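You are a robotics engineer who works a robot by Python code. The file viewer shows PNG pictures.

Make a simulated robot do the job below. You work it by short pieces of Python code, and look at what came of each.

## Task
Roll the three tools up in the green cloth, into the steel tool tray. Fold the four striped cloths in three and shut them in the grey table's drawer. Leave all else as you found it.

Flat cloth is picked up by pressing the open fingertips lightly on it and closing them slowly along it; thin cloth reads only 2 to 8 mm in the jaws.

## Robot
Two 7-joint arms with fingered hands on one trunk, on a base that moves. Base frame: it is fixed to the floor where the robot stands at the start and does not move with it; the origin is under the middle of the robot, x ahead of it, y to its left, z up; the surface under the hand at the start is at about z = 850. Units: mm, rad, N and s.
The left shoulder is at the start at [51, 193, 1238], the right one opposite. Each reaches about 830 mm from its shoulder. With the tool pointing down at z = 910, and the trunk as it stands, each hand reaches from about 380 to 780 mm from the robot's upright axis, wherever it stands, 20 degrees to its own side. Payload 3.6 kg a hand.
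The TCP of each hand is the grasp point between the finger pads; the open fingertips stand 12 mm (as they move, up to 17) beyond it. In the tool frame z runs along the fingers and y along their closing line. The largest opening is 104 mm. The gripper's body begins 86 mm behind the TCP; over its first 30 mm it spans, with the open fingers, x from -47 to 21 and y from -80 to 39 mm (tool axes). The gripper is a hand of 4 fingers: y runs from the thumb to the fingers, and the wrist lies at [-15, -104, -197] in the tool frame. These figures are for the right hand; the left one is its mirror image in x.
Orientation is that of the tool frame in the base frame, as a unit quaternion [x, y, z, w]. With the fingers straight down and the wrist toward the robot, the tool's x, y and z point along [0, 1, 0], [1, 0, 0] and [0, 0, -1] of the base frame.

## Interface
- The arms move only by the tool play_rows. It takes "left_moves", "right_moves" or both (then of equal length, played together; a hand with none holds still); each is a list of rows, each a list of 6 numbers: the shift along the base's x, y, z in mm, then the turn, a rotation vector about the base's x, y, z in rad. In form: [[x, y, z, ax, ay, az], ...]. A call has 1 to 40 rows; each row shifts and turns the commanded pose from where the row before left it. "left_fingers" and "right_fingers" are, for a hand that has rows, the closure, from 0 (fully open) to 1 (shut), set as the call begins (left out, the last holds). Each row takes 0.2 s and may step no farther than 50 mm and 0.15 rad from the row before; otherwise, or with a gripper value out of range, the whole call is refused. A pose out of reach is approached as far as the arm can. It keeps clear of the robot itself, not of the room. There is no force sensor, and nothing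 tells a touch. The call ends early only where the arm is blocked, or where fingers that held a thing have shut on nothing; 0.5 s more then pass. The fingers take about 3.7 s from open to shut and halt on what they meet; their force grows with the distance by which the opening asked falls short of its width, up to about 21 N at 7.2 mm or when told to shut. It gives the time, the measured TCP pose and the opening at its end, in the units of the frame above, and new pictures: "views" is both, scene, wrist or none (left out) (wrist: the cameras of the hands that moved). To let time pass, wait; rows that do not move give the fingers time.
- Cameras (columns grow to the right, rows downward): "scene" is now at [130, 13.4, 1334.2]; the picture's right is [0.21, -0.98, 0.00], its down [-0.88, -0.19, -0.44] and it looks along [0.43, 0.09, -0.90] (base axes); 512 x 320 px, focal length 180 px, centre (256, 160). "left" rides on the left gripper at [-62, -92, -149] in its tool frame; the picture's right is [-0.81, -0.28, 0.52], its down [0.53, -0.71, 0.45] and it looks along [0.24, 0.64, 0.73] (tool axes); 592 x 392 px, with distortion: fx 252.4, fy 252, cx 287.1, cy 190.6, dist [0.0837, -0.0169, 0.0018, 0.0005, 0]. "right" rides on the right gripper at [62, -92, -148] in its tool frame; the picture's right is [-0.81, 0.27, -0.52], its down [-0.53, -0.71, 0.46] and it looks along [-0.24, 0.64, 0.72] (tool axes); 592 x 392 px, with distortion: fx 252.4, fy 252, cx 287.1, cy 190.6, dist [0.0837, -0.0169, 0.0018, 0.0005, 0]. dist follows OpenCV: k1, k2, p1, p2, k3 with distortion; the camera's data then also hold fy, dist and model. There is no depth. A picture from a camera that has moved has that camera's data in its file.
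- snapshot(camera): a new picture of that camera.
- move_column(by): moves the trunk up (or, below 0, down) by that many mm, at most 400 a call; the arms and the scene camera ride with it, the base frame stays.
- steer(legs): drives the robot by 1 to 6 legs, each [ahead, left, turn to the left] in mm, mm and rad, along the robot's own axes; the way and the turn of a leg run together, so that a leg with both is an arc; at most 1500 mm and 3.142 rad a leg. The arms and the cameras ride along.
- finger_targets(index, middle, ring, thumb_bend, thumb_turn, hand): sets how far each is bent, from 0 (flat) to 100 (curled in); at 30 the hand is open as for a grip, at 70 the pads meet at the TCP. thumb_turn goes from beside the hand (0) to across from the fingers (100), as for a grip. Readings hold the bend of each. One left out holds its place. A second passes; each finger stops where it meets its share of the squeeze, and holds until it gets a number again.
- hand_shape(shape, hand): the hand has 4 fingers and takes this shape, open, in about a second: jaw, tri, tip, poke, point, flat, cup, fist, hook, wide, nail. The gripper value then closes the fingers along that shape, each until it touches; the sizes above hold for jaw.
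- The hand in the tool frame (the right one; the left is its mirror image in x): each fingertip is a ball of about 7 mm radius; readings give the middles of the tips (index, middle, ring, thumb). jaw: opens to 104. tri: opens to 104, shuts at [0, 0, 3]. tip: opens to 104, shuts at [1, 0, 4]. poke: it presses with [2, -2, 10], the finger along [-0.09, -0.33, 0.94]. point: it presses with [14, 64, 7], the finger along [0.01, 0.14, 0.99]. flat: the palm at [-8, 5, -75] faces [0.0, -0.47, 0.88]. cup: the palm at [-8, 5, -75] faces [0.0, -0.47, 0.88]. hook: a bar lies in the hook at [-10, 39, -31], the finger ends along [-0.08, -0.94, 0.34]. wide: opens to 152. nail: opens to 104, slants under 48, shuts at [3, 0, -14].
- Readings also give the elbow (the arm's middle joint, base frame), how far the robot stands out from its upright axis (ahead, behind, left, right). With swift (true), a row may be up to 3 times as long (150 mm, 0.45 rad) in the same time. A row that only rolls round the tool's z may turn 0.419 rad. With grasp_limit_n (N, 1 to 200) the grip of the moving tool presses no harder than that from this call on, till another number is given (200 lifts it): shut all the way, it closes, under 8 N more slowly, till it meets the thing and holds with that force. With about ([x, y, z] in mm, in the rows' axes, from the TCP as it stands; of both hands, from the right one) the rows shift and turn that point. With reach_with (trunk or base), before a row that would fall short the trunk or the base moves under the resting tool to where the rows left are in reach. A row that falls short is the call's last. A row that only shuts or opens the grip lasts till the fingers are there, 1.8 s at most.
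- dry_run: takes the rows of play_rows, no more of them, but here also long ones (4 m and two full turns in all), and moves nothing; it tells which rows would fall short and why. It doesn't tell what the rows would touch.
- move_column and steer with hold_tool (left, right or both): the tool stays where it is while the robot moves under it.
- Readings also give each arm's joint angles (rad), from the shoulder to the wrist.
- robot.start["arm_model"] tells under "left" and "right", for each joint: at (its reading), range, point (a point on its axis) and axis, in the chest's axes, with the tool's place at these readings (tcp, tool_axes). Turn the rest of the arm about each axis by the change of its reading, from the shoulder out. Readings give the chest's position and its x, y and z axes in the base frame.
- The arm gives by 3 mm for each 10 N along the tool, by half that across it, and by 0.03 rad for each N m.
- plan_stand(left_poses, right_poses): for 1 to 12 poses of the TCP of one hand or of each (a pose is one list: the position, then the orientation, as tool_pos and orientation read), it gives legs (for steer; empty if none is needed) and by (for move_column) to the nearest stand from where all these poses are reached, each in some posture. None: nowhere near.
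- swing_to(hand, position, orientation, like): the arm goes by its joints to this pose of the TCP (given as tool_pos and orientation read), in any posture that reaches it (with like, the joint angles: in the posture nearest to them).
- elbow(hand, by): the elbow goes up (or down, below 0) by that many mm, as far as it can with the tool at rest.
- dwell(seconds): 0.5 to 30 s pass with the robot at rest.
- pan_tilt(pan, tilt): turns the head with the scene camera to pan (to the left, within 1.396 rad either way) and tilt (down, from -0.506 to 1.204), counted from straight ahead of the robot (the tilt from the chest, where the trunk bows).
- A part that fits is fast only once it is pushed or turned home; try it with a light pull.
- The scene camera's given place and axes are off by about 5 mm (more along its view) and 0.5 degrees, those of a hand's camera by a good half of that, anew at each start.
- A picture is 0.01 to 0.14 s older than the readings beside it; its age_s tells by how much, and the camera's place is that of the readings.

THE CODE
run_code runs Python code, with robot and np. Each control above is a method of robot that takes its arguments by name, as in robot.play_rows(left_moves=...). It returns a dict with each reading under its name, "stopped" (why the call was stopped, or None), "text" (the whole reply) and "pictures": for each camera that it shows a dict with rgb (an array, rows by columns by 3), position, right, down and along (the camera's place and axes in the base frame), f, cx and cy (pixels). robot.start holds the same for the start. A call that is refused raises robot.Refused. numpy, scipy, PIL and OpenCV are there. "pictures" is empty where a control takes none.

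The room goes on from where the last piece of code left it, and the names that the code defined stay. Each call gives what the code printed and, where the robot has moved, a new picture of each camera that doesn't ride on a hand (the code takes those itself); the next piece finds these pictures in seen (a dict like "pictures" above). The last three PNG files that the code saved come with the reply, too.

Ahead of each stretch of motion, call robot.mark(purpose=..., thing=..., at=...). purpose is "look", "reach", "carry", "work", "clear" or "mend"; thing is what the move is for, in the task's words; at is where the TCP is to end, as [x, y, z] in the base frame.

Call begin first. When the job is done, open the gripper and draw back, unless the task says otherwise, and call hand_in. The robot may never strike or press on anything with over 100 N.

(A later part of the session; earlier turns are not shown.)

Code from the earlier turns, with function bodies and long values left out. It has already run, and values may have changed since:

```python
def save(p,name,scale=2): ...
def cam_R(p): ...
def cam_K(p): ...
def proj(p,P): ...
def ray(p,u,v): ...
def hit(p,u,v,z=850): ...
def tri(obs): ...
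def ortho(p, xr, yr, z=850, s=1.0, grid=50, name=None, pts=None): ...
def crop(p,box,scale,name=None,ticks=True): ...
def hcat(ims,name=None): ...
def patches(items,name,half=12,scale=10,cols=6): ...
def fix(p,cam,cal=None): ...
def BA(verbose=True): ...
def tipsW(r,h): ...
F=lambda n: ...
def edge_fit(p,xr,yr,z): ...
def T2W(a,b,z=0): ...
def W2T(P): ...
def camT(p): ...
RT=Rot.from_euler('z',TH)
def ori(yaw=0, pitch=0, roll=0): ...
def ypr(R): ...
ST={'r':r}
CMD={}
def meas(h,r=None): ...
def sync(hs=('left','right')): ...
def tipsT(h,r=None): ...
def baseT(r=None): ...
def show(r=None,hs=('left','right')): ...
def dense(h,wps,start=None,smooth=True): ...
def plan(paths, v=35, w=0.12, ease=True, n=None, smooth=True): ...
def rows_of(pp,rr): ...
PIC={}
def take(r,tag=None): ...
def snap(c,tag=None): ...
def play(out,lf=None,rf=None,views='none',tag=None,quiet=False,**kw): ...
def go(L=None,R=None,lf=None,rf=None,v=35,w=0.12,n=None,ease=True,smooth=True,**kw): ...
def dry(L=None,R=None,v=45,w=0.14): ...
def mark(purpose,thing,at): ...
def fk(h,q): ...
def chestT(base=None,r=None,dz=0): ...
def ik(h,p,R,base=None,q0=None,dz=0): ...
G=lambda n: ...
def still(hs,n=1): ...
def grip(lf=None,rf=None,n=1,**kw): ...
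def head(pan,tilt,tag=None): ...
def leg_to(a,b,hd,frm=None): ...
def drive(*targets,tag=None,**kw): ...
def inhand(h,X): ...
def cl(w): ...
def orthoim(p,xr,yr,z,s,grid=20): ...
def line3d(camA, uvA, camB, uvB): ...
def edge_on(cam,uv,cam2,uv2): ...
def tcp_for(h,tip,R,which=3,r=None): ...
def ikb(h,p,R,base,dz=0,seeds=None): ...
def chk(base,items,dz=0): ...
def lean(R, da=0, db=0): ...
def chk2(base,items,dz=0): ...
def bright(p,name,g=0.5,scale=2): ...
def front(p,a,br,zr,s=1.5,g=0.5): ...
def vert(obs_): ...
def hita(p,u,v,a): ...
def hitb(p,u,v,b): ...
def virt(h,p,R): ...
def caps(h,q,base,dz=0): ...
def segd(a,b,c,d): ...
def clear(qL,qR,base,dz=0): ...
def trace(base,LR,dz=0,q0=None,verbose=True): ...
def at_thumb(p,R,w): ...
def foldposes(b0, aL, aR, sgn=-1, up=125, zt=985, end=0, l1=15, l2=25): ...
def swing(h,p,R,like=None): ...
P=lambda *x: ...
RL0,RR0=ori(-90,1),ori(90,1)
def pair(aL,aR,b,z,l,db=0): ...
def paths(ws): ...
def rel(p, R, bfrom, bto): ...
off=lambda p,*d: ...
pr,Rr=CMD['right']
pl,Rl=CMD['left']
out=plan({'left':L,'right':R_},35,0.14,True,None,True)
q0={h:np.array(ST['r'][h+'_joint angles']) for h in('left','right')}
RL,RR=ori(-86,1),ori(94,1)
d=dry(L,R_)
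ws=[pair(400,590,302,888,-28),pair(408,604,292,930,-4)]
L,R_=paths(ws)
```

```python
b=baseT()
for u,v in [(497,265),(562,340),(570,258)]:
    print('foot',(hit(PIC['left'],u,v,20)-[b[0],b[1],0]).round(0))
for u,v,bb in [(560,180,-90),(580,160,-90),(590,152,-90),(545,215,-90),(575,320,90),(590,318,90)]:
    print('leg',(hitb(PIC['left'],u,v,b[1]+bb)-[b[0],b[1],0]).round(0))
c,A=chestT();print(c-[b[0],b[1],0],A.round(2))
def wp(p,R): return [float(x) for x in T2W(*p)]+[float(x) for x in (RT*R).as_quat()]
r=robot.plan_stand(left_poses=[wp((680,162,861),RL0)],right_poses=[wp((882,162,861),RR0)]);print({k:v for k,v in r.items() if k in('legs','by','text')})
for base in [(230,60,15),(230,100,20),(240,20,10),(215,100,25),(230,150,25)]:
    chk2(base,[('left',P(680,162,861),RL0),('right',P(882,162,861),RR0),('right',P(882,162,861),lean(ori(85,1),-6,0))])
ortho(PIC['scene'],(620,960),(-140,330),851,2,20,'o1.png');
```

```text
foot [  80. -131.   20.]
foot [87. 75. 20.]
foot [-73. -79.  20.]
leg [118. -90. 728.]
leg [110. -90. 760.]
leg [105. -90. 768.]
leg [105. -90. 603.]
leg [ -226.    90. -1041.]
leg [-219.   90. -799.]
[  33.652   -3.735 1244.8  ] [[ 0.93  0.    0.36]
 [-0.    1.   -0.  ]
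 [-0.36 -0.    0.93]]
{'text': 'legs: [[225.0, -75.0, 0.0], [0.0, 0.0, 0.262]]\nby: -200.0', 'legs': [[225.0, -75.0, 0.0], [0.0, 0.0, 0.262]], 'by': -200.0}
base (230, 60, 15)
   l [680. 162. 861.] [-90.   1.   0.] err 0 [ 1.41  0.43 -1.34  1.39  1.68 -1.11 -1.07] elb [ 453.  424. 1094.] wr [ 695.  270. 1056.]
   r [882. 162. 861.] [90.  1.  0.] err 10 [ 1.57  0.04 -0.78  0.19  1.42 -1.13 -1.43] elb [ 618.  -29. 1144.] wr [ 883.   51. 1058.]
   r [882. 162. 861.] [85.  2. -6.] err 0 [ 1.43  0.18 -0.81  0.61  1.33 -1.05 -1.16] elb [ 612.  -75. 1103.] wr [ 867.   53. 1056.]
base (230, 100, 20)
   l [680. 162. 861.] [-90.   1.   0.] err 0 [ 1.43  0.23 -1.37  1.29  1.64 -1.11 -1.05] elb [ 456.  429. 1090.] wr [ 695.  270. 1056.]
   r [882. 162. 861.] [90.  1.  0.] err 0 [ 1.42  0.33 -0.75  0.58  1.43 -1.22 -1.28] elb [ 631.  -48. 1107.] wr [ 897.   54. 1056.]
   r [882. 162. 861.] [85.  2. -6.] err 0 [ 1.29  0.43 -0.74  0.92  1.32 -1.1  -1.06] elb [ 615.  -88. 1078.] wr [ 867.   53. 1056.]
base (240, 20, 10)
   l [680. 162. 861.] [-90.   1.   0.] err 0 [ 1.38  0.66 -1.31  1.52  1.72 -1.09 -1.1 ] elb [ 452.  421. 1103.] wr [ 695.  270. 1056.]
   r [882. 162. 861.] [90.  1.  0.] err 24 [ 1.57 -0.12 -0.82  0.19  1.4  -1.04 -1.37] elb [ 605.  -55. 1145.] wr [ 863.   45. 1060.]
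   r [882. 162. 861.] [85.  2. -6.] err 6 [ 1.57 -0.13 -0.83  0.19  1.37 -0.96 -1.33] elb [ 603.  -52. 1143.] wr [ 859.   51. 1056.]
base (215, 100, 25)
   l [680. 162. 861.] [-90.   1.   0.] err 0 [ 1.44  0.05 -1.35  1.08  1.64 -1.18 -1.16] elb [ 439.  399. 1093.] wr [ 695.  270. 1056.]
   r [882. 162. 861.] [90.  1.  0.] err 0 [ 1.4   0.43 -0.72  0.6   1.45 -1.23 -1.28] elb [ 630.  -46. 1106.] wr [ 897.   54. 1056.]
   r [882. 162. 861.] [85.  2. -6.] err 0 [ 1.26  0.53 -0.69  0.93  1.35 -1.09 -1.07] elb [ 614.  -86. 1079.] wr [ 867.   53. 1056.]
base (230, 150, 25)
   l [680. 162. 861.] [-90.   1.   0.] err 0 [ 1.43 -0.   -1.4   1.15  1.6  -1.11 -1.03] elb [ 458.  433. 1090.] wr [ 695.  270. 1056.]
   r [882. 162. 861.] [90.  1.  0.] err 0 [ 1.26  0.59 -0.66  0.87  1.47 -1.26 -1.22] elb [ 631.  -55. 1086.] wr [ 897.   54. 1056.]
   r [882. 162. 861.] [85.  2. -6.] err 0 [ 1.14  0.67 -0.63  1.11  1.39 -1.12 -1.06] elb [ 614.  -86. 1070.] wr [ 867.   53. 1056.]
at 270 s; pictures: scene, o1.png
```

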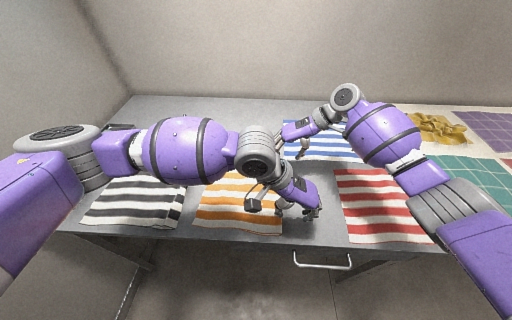

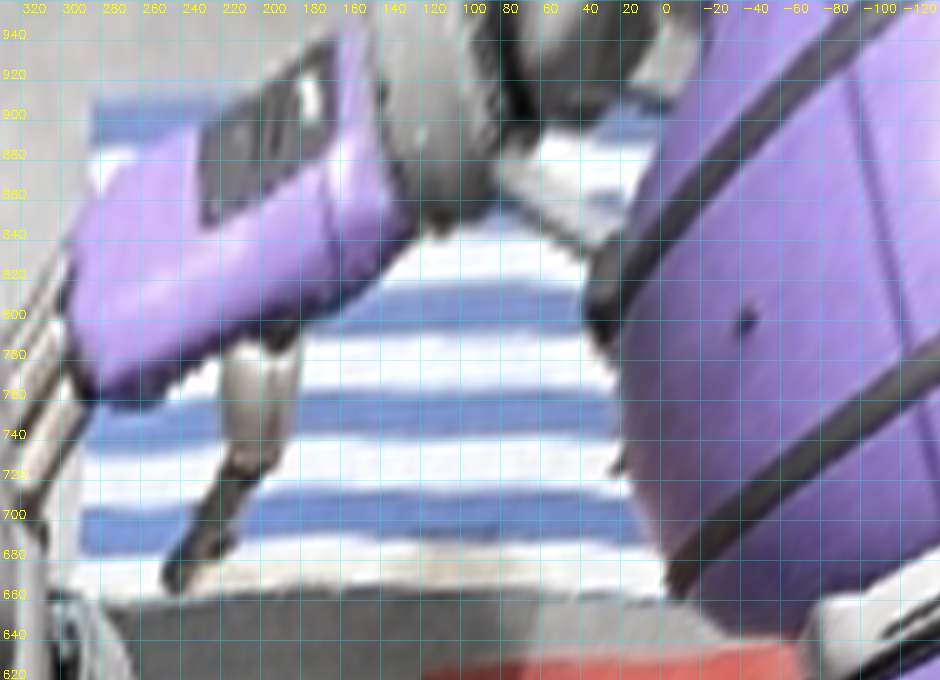

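```python
mark('look','blue striped cloth',CMD['left'][0])
head(0.0,1.2)
p=PIC['scene'];save(p,'a_scene.png')
print(p['position']-[b[0],b[1],0],p['along'])
for v in (200,220,240,260,280,300,319): print(v,[(hit(p,256,v,z)[0]-b[0]).round(0) for z in (950,850,760,500)])
```

```text
[ 128.749   -7.585 1326.653] [ 0.362 -0.005 -0.932]
200 [np.float64(186.0), np.float64(201.0), np.float64(215.0), np.float64(255.0)]
220 [np.float64(147.0), np.float64(152.0), np.float64(156.0), np.float64(169.0)]
240 [np.float64(111.0), np.float64(106.0), np.float64(101.0), np.float64(89.0)]
260 [np.float64(77.0), np.float64(63.0), np.float64(50.0), np.float64(15.0)]
280 [np.float64(45.0), np.float64(23.0), np.float64(3.0), np.float64(-55.0)]
300 [np.float64(16.0), np.float64(-14.0), np.float64(-41.0), np.float64(-119.0)]
319 [np.float64(-10.0), np.float64(-47.0), np.float64(-81.0), np.float64(-177.0)]
at 271 s; pictures: scene, a_scene.png
```

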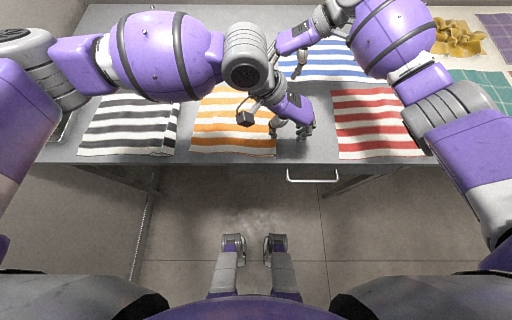

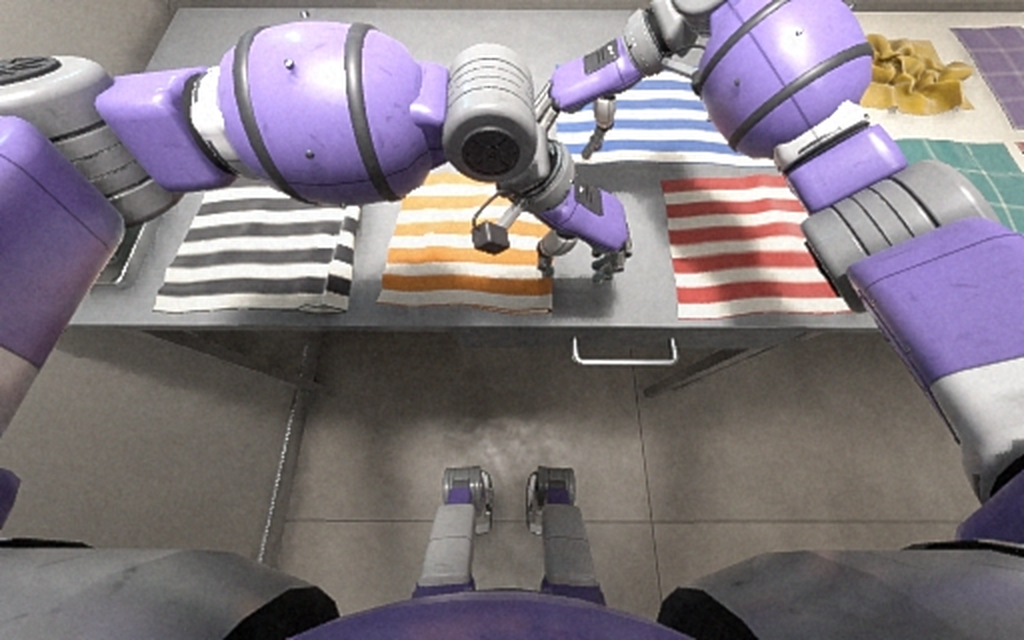

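```python
chk2((285,125,13),[('left',P(680,162,861),RL0),('right',P(884,158,861),RR0),('left',P(680,60,1120),lean(RL0,0,15)),('right',P(884,60,1120),lean(RR0,0,15))])
mark('reach','blue striped cloth',(680,162,861))
drive((285,125,13))
snap('left');snap('right')
hcat([orthoim(PIC[c],(620,960),(-140,330),851,1.4,20) for c in ['scene','right']],'o1.png');
save(PIC['left'],'a_left.png')
```

```text
base (285, 125, 13)
   l [680. 162. 861.] [-90.   1.   0.] err 0 [ 1.43  0.47 -1.48  1.68  1.54 -0.95 -0.75] elb [ 514.  492. 1097.] wr [ 695.  270. 1056.]
   r [884. 158. 861.] [90.  1.  0.] err 0 [ 1.29  0.37 -0.78  0.96  1.38 -1.24 -1.09] elb [ 645.  -88. 1073.] wr [ 899.   50. 1056.]
   l [ 680.   60. 1120.] [-90.  16.   0.] err 0 [ 1.7   0.3  -1.15  1.81  1.75 -1.09 -0.39] elb [ 570.  454. 1176.] wr [ 695.  215. 1281.]
   r [ 884.   60. 1120.] [ 90. -14.   0.] err 0 [ 1.74  0.54 -0.78  1.18  1.41 -1.84 -0.78] elb [ 683. -130. 1201.] wr [ 899.    6. 1337.]
t 274.4 stopped None base [282.3 121.3  12.8] chest z 1244.8 out [610.0, 260.0, 360.0, 380.0]
  left [642.8 118.7 930.3] [-77.5  -3.1   0. ] err [0. 0. 0.] w 48.2 elb [ 538.  485. 1137.] q [ 1.59  0.44 -1.54  1.99  1.26 -1.   -0.04] tipz [924.7 924.6 927.8 929.2]
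  right [834.  162.3 929.6] [102.8   5.   -0.1] err [0. 0. 0.] w 47.5 elb [ 640. -116. 1079.] q [ 1.29  0.44 -0.75  1.23  1.49 -1.43 -1.1 ] tipz [928.2 927.3 931.6 924. ]
at 274 s; pictures: scene, o1.png, a_left.png
```

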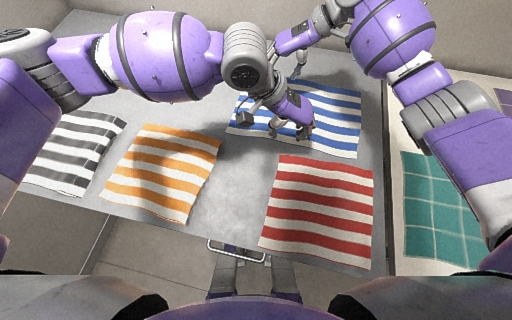

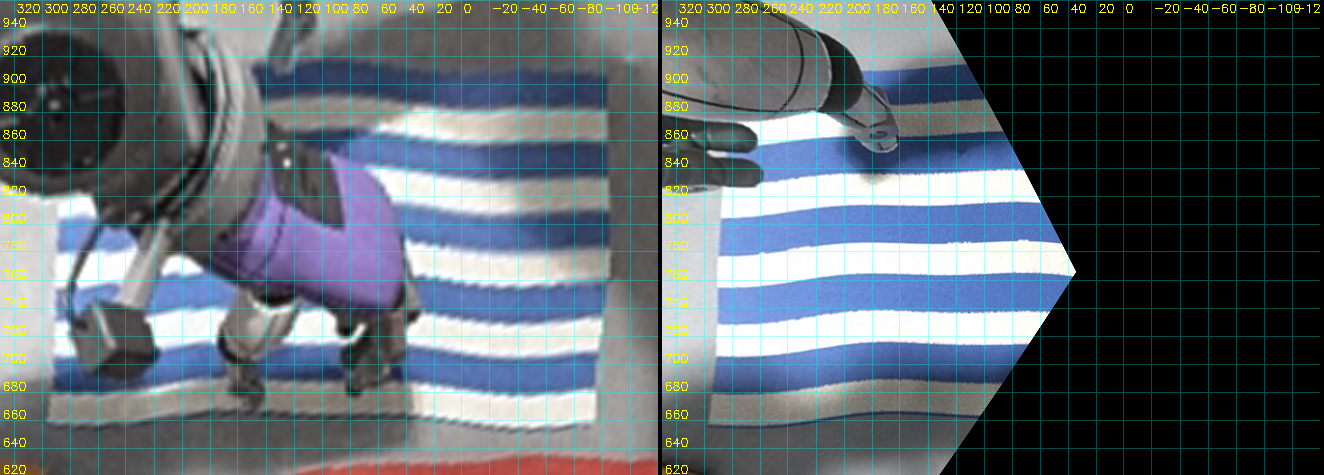

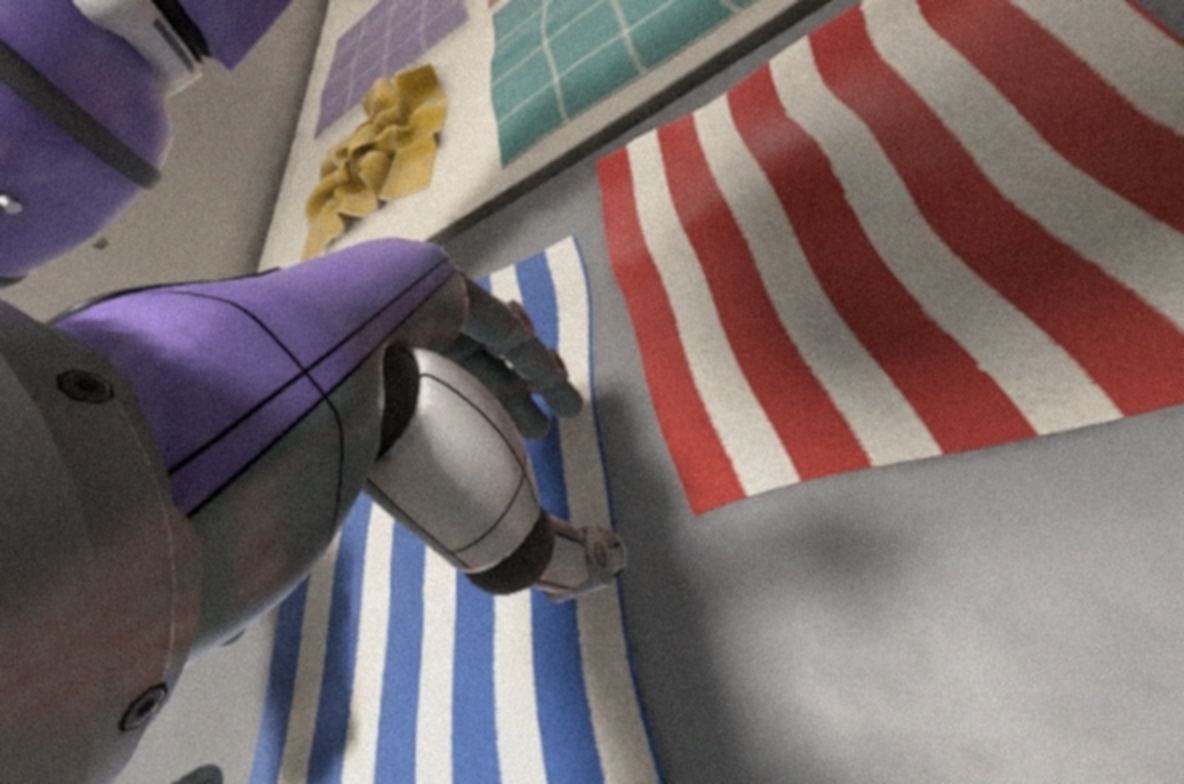

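```python
RL,RR=ori(-92,1),ori(88,1)
mark('reach','blue striped cloth',(685,164,861))
L=[(P(685,164,890),RL),(P(685,164,861),RL)];R_=[(P(877,154,890),RR),(P(877,154,861),RR)]
d=dry(L,R_); assert 'every row is in reach' in d['text']
go(L,R_,v=22)
mark('carry','blue striped cloth',(670,70,1135))
grip(1,1,n=1,quiet=True)
L=[(P(684,160,900),RL),(P(680,135,965),lean(RL0,0,4))]
R_=[(P(877,152,900),RR),(P(874,131,965),lean(RR0,0,4))]
go(L,R_,v=28,views='both')
save(PIC['left'],'a_left.png'); save(PIC['right'],'a_right.png')
```

```text
every row is in reach
left fingertips at the last pose, as now bent (base frame): [[689.0, 45.0, 858.0], [706.0, 42.0, 858.0], [722.0, 39.0, 861.0], [705.0, 105.0, 858.0]]
right fingertips at the last pose, as now bent (base frame): [[888.0, 71.0, 858.0], [905.0, 68.0, 858.0], [922.0, 66.0, 861.0], [884.0, 9.0, 858.0]]
t 276.3 stopped None base [282.6 121.1  12.8] chest z 1245.0 out [640.0, 260.0, 370.0, 360.0]
  left [685.5 163.5 862.6] [-91.8   0.8  -0.1] err [ 0.5 -0.5  1.6] w 48.2 elb [ 520.  488. 1105.] q [ 1.46  0.47 -1.5   1.64  1.6  -0.95 -0.82] tipz [859.1 859.  862.2 859.4]
  right [877.6 153.  862.8] [87.8  0.8 -0. ] err [ 0.6 -1.   1.8] w 47.5 elb [ 637.  -97. 1068.] q [ 1.27  0.38 -0.77  1.02  1.34 -1.24 -1.04] tipz [859.1 858.2 862.6 859.5]
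t 281.8 stopped None base [282.7 121.1  12.8] chest z 1245.4 out [630.0, 260.0, 370.0, 390.0]
  left [679.7 134.6 965.2] [-90.    5.2  -0. ] err [-0.3 -0.4  0.2] w 0.0 elb [ 532.  496. 1144.] q [ 1.6   0.48 -1.42  1.81  1.67 -1.   -0.61] tipz [961.7 962.  964.4 960.8]
  right [874.4 130.  965. ] [90.1 -3.   0.3] err [ 0.4 -1.   0. ] w 0.0 elb [ 654. -120. 1108.] q [ 1.4   0.47 -0.76  1.21  1.36 -1.46 -0.87] tipz [960.9 961.6 965.5 962.3]
at 282 s; pictures: scene, a_left.png, a_right.png
```

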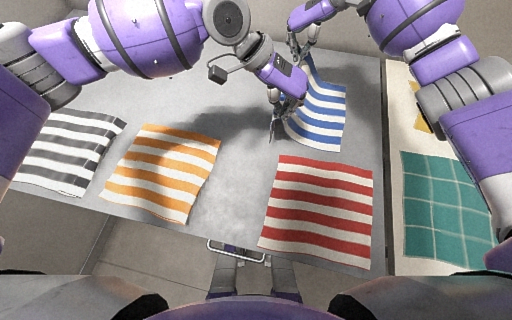

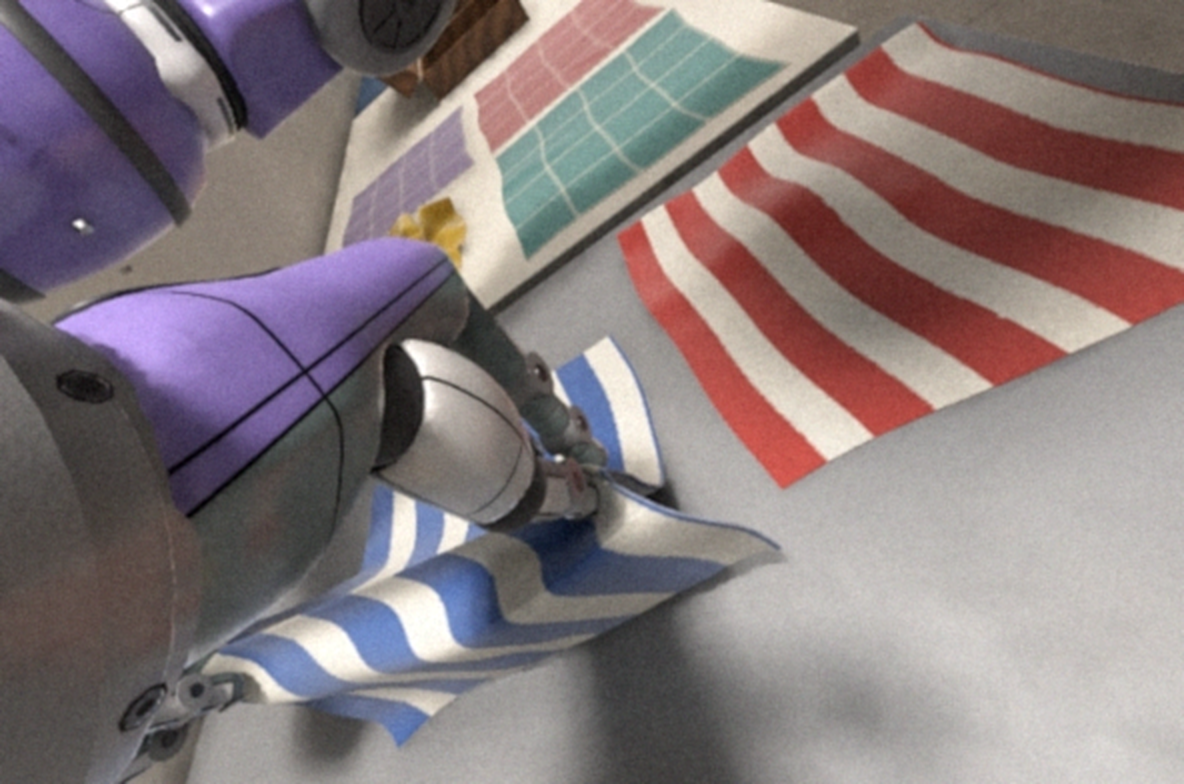

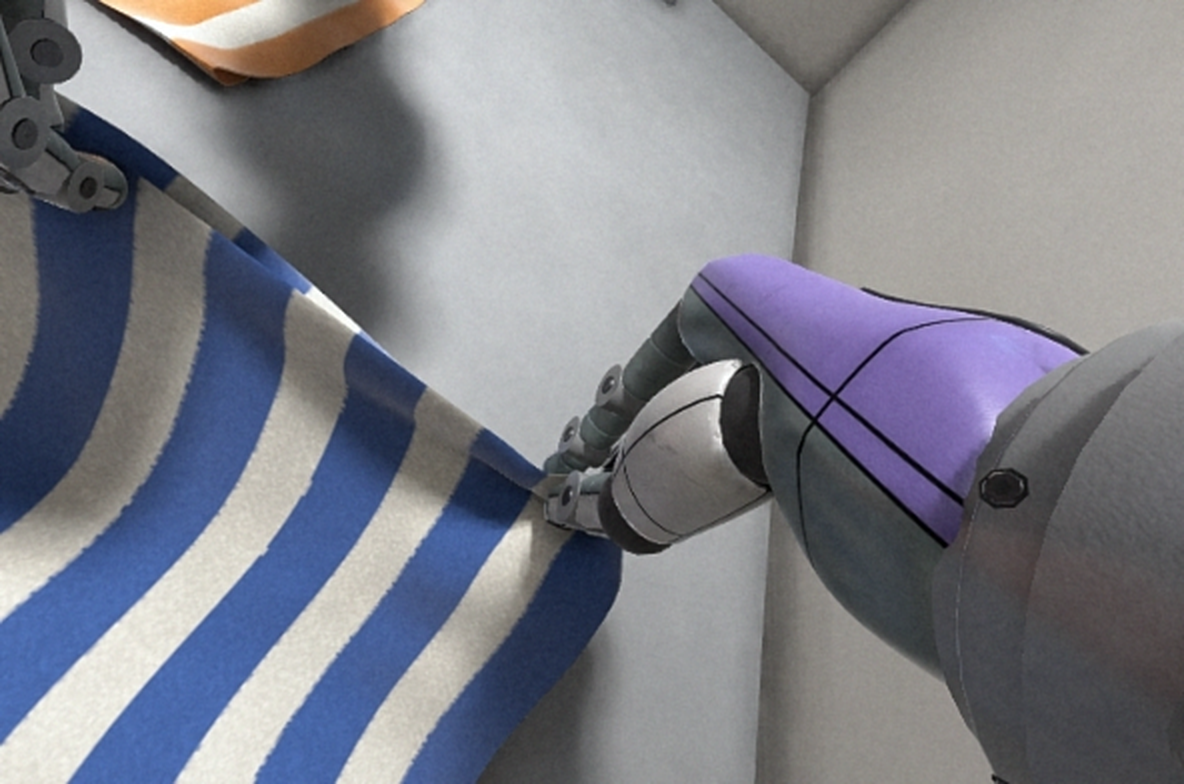

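```python
L=[(P(674,100,1050),lean(RL0,0,10)),(P(668,70,1135),lean(RL0,0,15))]
R_=[(P(870,98,1050),lean(RR0,0,10)),(P(865,70,1135),lean(RR0,0,15))]
d=dry(L,R_); assert 'every row is in reach' in d['text']
go(L,R_,v=32,views='both')
b=baseT()
# where the hands land for candidate stands
for B in [(20,135,12.8),(40,180,12.8)]:
    print(B,[rel(*CMD[h],b,B)[0].round(0) for h in('left','right')])
save(PIC['scene'],'a_scene.png');save(PIC['left'],'a_left.png'); save(PIC['right'],'a_right.png')
```

```text
every row is in reach
left fingertips at the last pose, as now bent (base frame): [[664.0, -19.0, 1132.0], [684.0, -20.0, 1132.0], [699.0, -20.0, 1135.0], [673.0, -10.0, 1129.0]]
right fingertips at the last pose, as now bent (base frame): [[861.0, -39.0, 1131.0], [879.0, -44.0, 1132.0], [894.0, -46.0, 1135.0], [865.0, -51.0, 1134.0]]
t 283.9 stopped None base [282.7 121.1  12.8] chest z 1244.4 out [620.0, 260.0, 350.0, 420.0]
  left [ 667.7   69.3 1135.8] [-90.1  16.   -0.1] err [-0.3 -0.7  0.8] w 0.0 elb [ 563.  472. 1207.] q [ 1.81  0.38 -1.22  1.86  1.86 -1.02 -0.39] tipz [1132.7 1132.9 1135.  1130.1]
  right [ 864.6   69.1 1135. ] [ 90.2 -14.2   0.2] err [-0.4 -0.9  0. ] w 0.0 elb [ 678. -137. 1212.] q [ 1.78  0.55 -0.84  1.24  1.48 -1.83 -0.7 ] tipz [1130.4 1131.2 1135.7 1134.1]
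(20, 135, 12.8) [array([ 405.,   84., 1135.]), array([ 602.,   84., 1135.])]
(40, 180, 12.8) [array([ 425.,  129., 1135.]), array([ 622.,  129., 1135.])]
at 284 s; pictures: scene, a_scene.png, a_left.png, a_right.png
```

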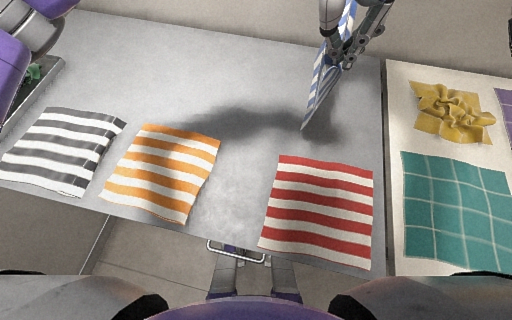

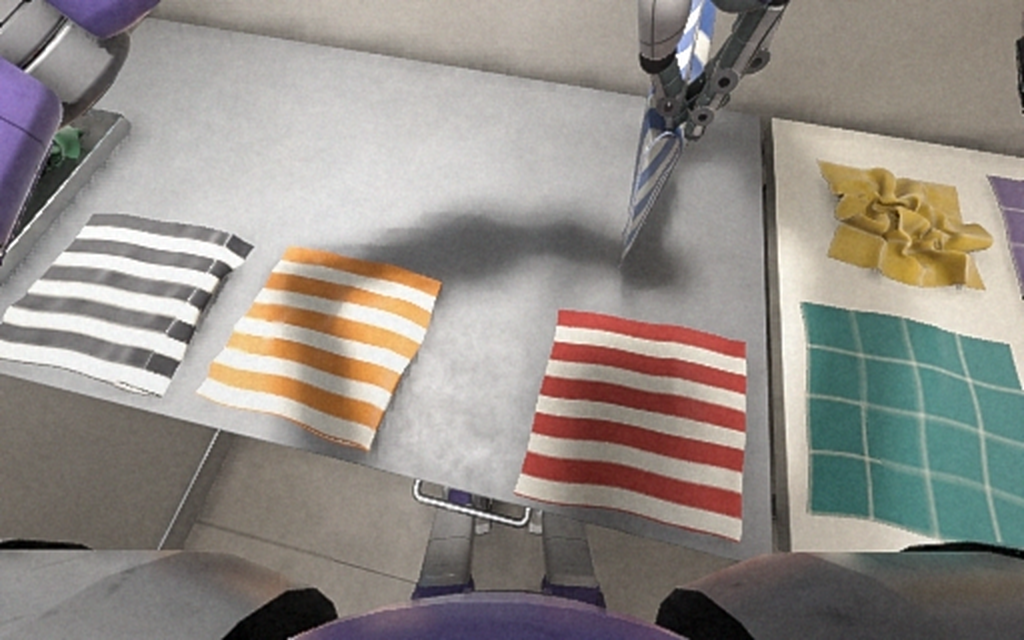

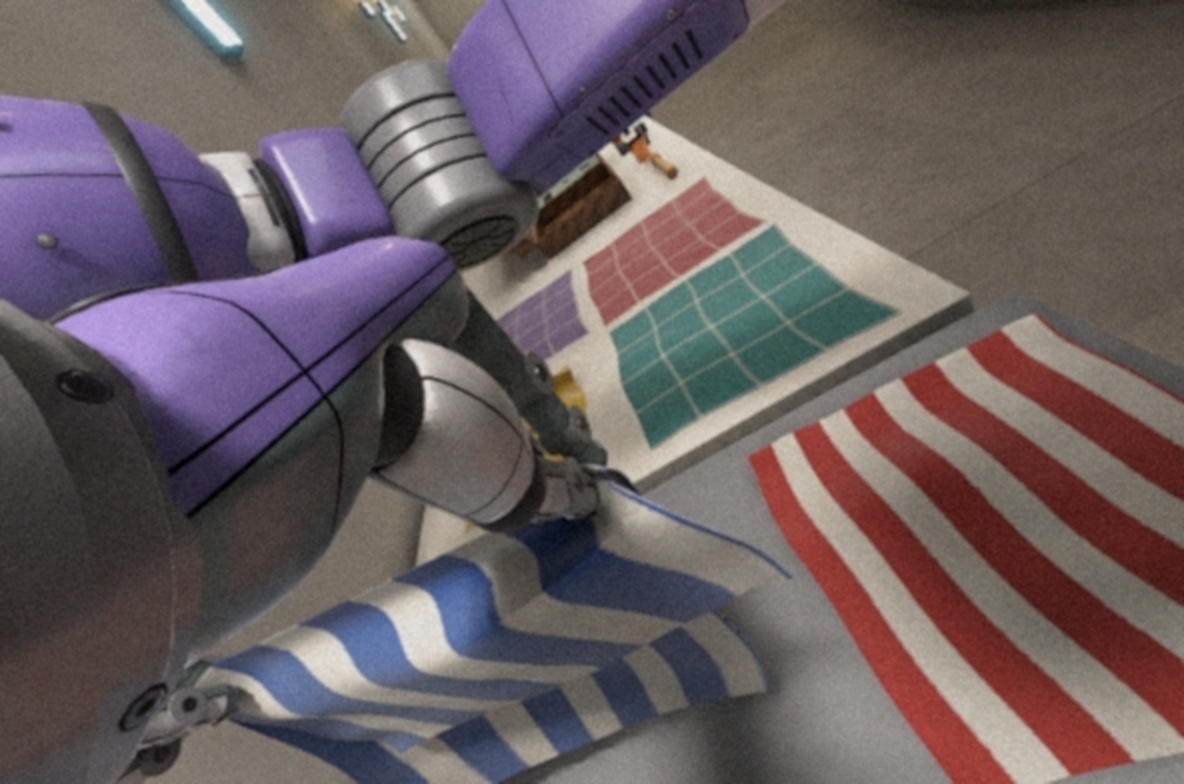

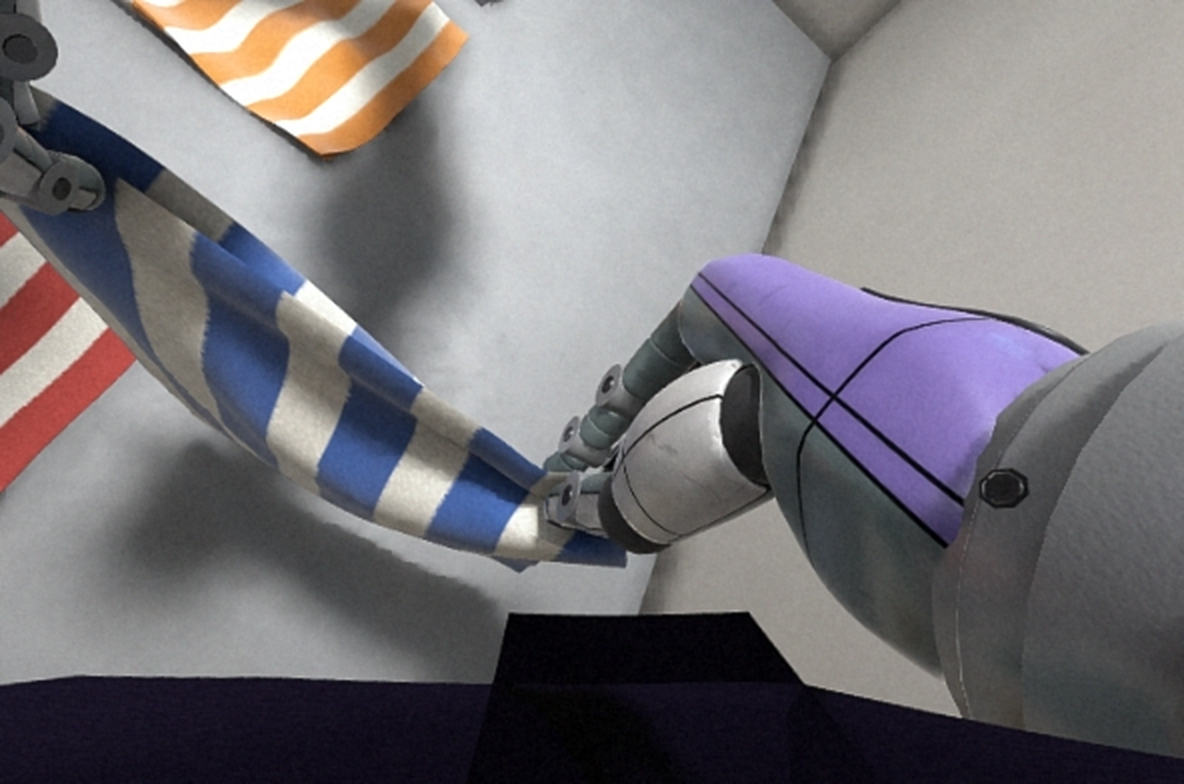

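```python
print(tri([(PIC['left'],383,346),(PIC['scene'],311,133)]))
B=(85,215,2)
print([rel(*CMD[h],baseT(),B)[0].round(0) for h in('left','right')])
ws=[pair(402,598,10,1130,8),pair(402,598,150,995,14),pair(402,598,228,924,22),pair(402,598,284,868,28)]
q0={h:np.array(ST['r'][h+'_joint angles']) for h in('left','right')}
e=trace(B,ws,q0=q0)
if e<1:
    mark('carry','blue striped cloth',(402,10,1130))
    drive(B)
    L,R_=paths(ws);d=dry(L,R_)
```

```text
(array([693.413,  48.774, 877.112]), [3.555664697223326, 1.3386771459770783])
[array([ 454.,   93., 1135.]), array([ 648.,   56., 1135.])]
  l e0 q[ 1.7  0.  -1.1  1.9  1.3 -1.3  0.2] r e0 q[ 1.6  0.7 -0.5  1.4  1.6 -2.  -0.8] hands 55 palm/upper body 91 Lcam table 262 Rupper maxb 460
  l e0 q[ 1.1  0.5 -0.9  2.2  1.2 -1.2 -0.3] r e0 q[ 1.3  0.4 -0.7  1.5  1.2 -1.8 -0.7] hands 93 palm/bulb body 104 Lcam table 130 Lupper maxb 597
  l e0 q[ 0.6  0.7 -0.6  2.2  1.5 -1.1 -0.8] r e0 q[ 1.3  0.1 -0.9  1.3  1.  -1.7 -0.7] hands 105 palm/cam body 170 Lcam table 98 Lupper maxb 647
  l e0 q[ 0.4  0.6 -0.3  2.   1.6 -1.2 -1.3] r e0 q[ 1.3 -0.1 -0.9  1.   0.8 -1.6 -0.7] hands 105 palm/cam body 177 Rfore table 42 Rpalm maxb 632
t 286.7 stopped None base [ 88.3 212.    2.1] chest z 1244.5 out [610.0, 260.0, 350.0, 410.0]
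  left [ 456.    93.7 1135.4] [-100.7   16.    -0.2] err [0. 0. 0.] w 0.0 elb [ 429.  509. 1207.] q [ 1.81  0.38 -1.23  1.85  1.86 -1.02 -0.39] tipz [1132.3 1132.4 1134.6 1129.5]
  right [ 649.4   57.2 1135.4] [ 79.4 -14.1   0.1] err [0. 0. 0.] w 0.0 elb [ 429. -111. 1212.] q [ 1.78  0.55 -0.84  1.24  1.48 -1.83 -0.7 ] tipz [1130.8 1131.6 1136.2 1134.5]
every row is in reach
left fingertips at the last pose, as now bent (base frame): [[428.0, 227.0, 866.0], [448.0, 225.0, 865.0], [463.0, 226.0, 868.0], [438.0, 234.0, 861.0]]
right fingertips at the last pose, as now bent (base frame): [[623.0, 206.0, 863.0], [642.0, 201.0, 865.0], [657.0, 201.0, 868.0], [628.0, 196.0, 870.0]]
at 287 s; pictures: scene
```

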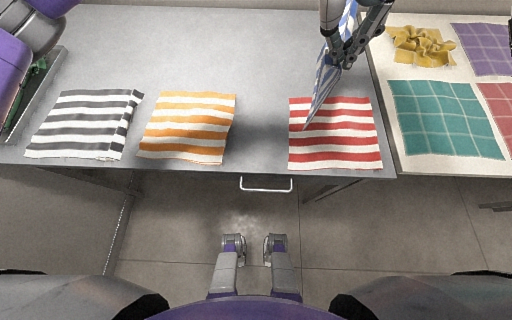

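```python
L,R_=paths([pair(402,599,12,1135,6)])
go(L,R_,v=16,views='both')
for c in ('scene','left','right'): snap(c)
save(PIC['scene'],'a_scene.png');save(PIC['left'],'a_left.png'); save(PIC['right'],'a_right.png')
```

```text
t 289.8 stopped None base [ 88.  212.2   2.1] chest z 1244.4 out [570.0, 260.0, 260.0, 480.0]
  left [ 402.9   11.8 1134.5] [-90.1   6.9  -0. ] err [ 0.9 -0.2 -0.5] w 0.0 elb [ 445.  422. 1264.] q [ 2.01  0.1  -1.37  1.88  1.54 -1.    0.22] tipz [1131.  1131.3 1133.7 1129.6]
  right [ 598.8   11.6 1135. ] [90.2 -5.  -0.1] err [-0.2 -0.4  0. ] w 0.0 elb [ 385. -174. 1194.] q [ 1.67  0.78 -0.76  1.44  1.75 -1.81 -0.86] tipz [1130.7 1131.1 1135.7 1132.6]
at 291 s; pictures: scene, a_scene.png, a_left.png, a_right.png
```

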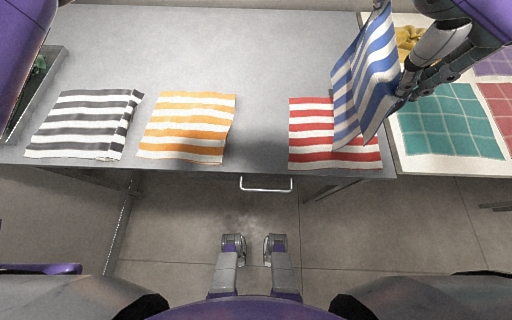

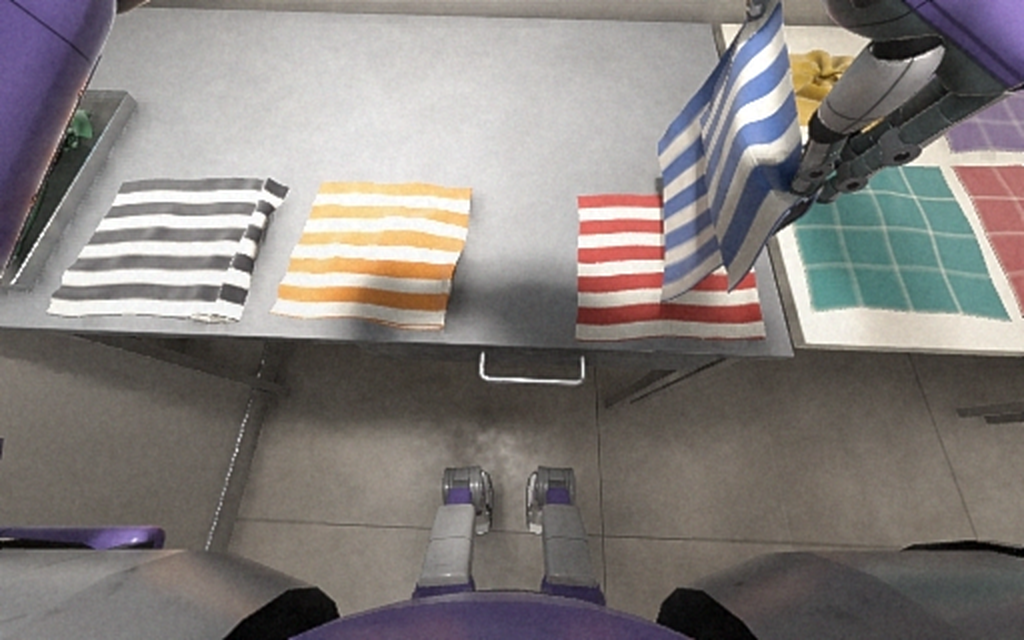

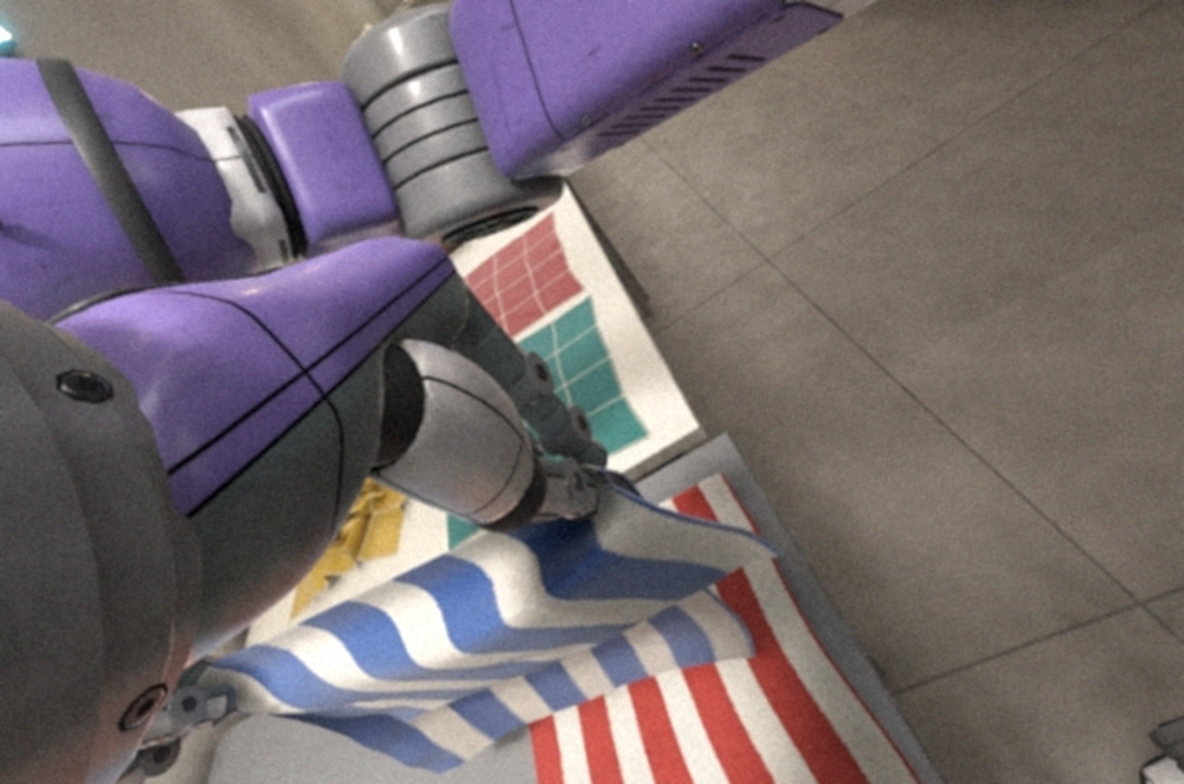

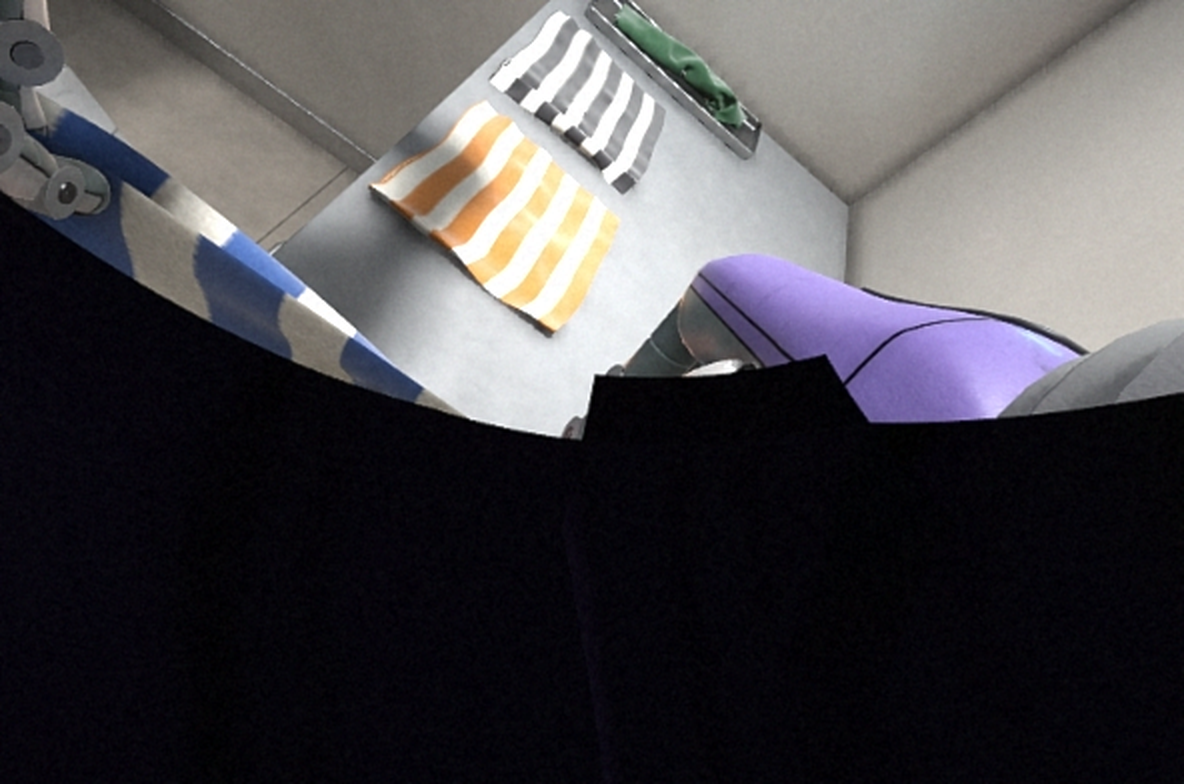

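```python
for l,s in [((377,328),(331.5,151)),((219,386),(329,72)),((388,278),(365,146)),((203,362),(350,63))]:
    print(tri([(PIC['left'],*l),(PIC['scene'],*s)]))
crop(PIC['scene'],(315,0,425,165),5,'c1.png')
```

```text
(array([423.234,  15.756, 881.57 ]), [0.7397532940680173, 0.3429822566952215])
(array([676.327,   4.29 , 909.428]), [0.5805138894410137, 0.21794856383899278])
(array([ 361.44 ,   29.399, 1041.401]), [3.281982038457494, 1.691768241466182])
(array([ 588.757,   10.866, 1021.762]), [5.464112083322979, 2.174460432861241])
at 291 s; pictures: c1.png
```

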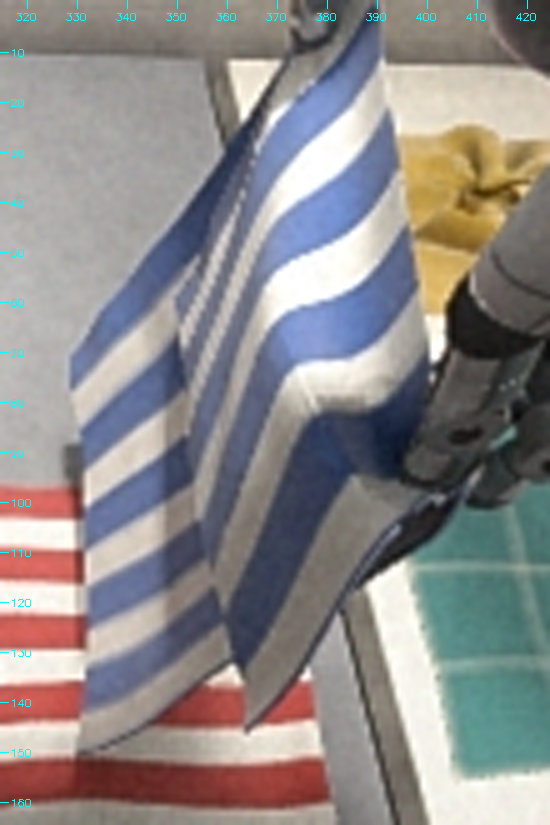

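```python
for c in ('scene','left'): snap(c)
crop(PIC['scene'],(315,0,425,165),5,'c1.png');crop(PIC['left'],(90,215,410,392),3,'c2.png')
```

```text
at 291 s; pictures: c1.png, c2.png
```

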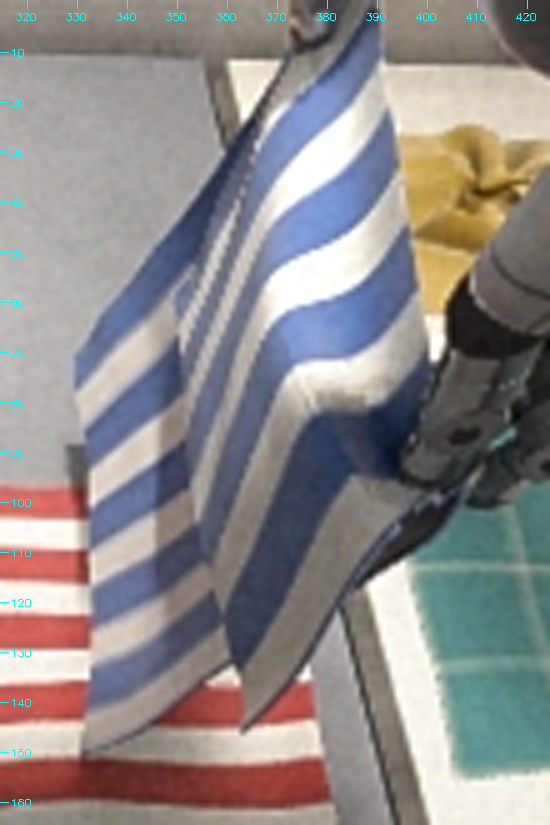

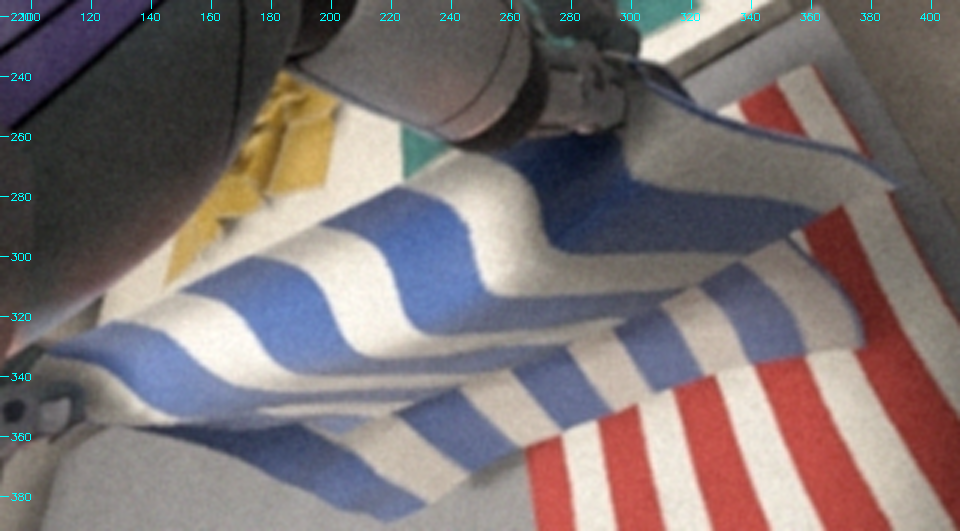

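```python
for l,s in [((378,330),(331.5,150.5)),((219,388),(329.5,71)),((388,276.5),(363,145.5)),((363,286),(361.5,133.5)),((340,298),(359,123)),((316,310),(356,112)),((201,358),(350,59)),((225,276),(396.5,44.5)),((246,266),(398,57))]:
    q=tri([(PIC['left'],*l),(PIC['scene'],*s)]);print(q[0].round(0),np.round(q[1],1))
```

```text
[421.  20. 891.] [1.3 0.6]
[654.  15. 933.] [0.6 0.2]
[ 362.   30. 1040.] [0.5 0.3]
[ 385.   29. 1043.] [0.1 0. ]
[ 409.   28. 1039.] [0.2 0.1]
[ 437.   26. 1034.] [0.2 0.1]
[ 602.    5. 1017.] [0.8 0.3]
[ 410.   64. 1190.] [7.9 3.5]
[ 408.   54. 1177.] [5.2 2.5]
at 291 s; pictures: none, as the robot has not moved
```

```python
def pr2(N,F,l,yaw=0): return (P(*N),lean(ori(-90+yaw,1),0,l)),(P(*F),lean(ori(90+yaw,1),0,l))
ws=[pr2((417,16,1125),(613,16,1097),5),pr2((419,29,1102),(615,29,1073),5),pr2((420,130,1000),(615,105,995),9,-5),pr2((420,162,972),(615,135,972),13,-7),pr2((420,217,922),(615,190,922),21,-8),pr2((420,259,885),(615,232,885),27,-8),pr2((420,276,868),(615,249,868),28,-8)]
L,R_=paths(ws)
d=dry(L,R_)
assert 'every row is in reach' in d['text']
mark('work','blue striped cloth',(420,276,868))
go(L,R_,v=22,views='both')
save(PIC['scene'],'a_scene.png');save(PIC['left'],'a_left.png'); save(PIC['right'],'a_right.png')
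```

```text
every row is in reach
left fingertips at the last pose, as now bent (base frame): [[445.0, 218.0, 865.0], [465.0, 213.0, 866.0], [480.0, 212.0, 870.0], [456.0, 224.0, 861.0]]
right fingertips at the last pose, as now bent (base frame): [[636.0, 170.0, 863.0], [654.0, 163.0, 865.0], [669.0, 161.0, 870.0], [639.0, 159.0, 869.0]]
t 296.0 stopped None base [ 88.  212.2   2.1] chest z 1244.0 out [580.0, 260.0, 510.0, 280.0]
  left [420.9 276.1 868.8] [-99.1  28.6   4.5] err [0.9 0.1 0.8] w 0.0 elb [ 260.  654. 1089.] q [ 1.07  0.97 -1.29  1.87  2.23 -0.74 -1.61] tipz [865.9 867.3 870.  861.9]
  right [614.8 248.8 867.7] [ 81.  -26.6  -4.1] err [-0.2 -0.2 -0.3] w 0.0 elb [ 428.   23. 1099.] q [ 1.46  0.12 -1.23  1.13  1.05 -1.41 -0.5 ] tipz [862.4 865.1 870.4 868.9]
at 296 s; pictures: scene, a_scene.png, a_left.png, a_right.png
```

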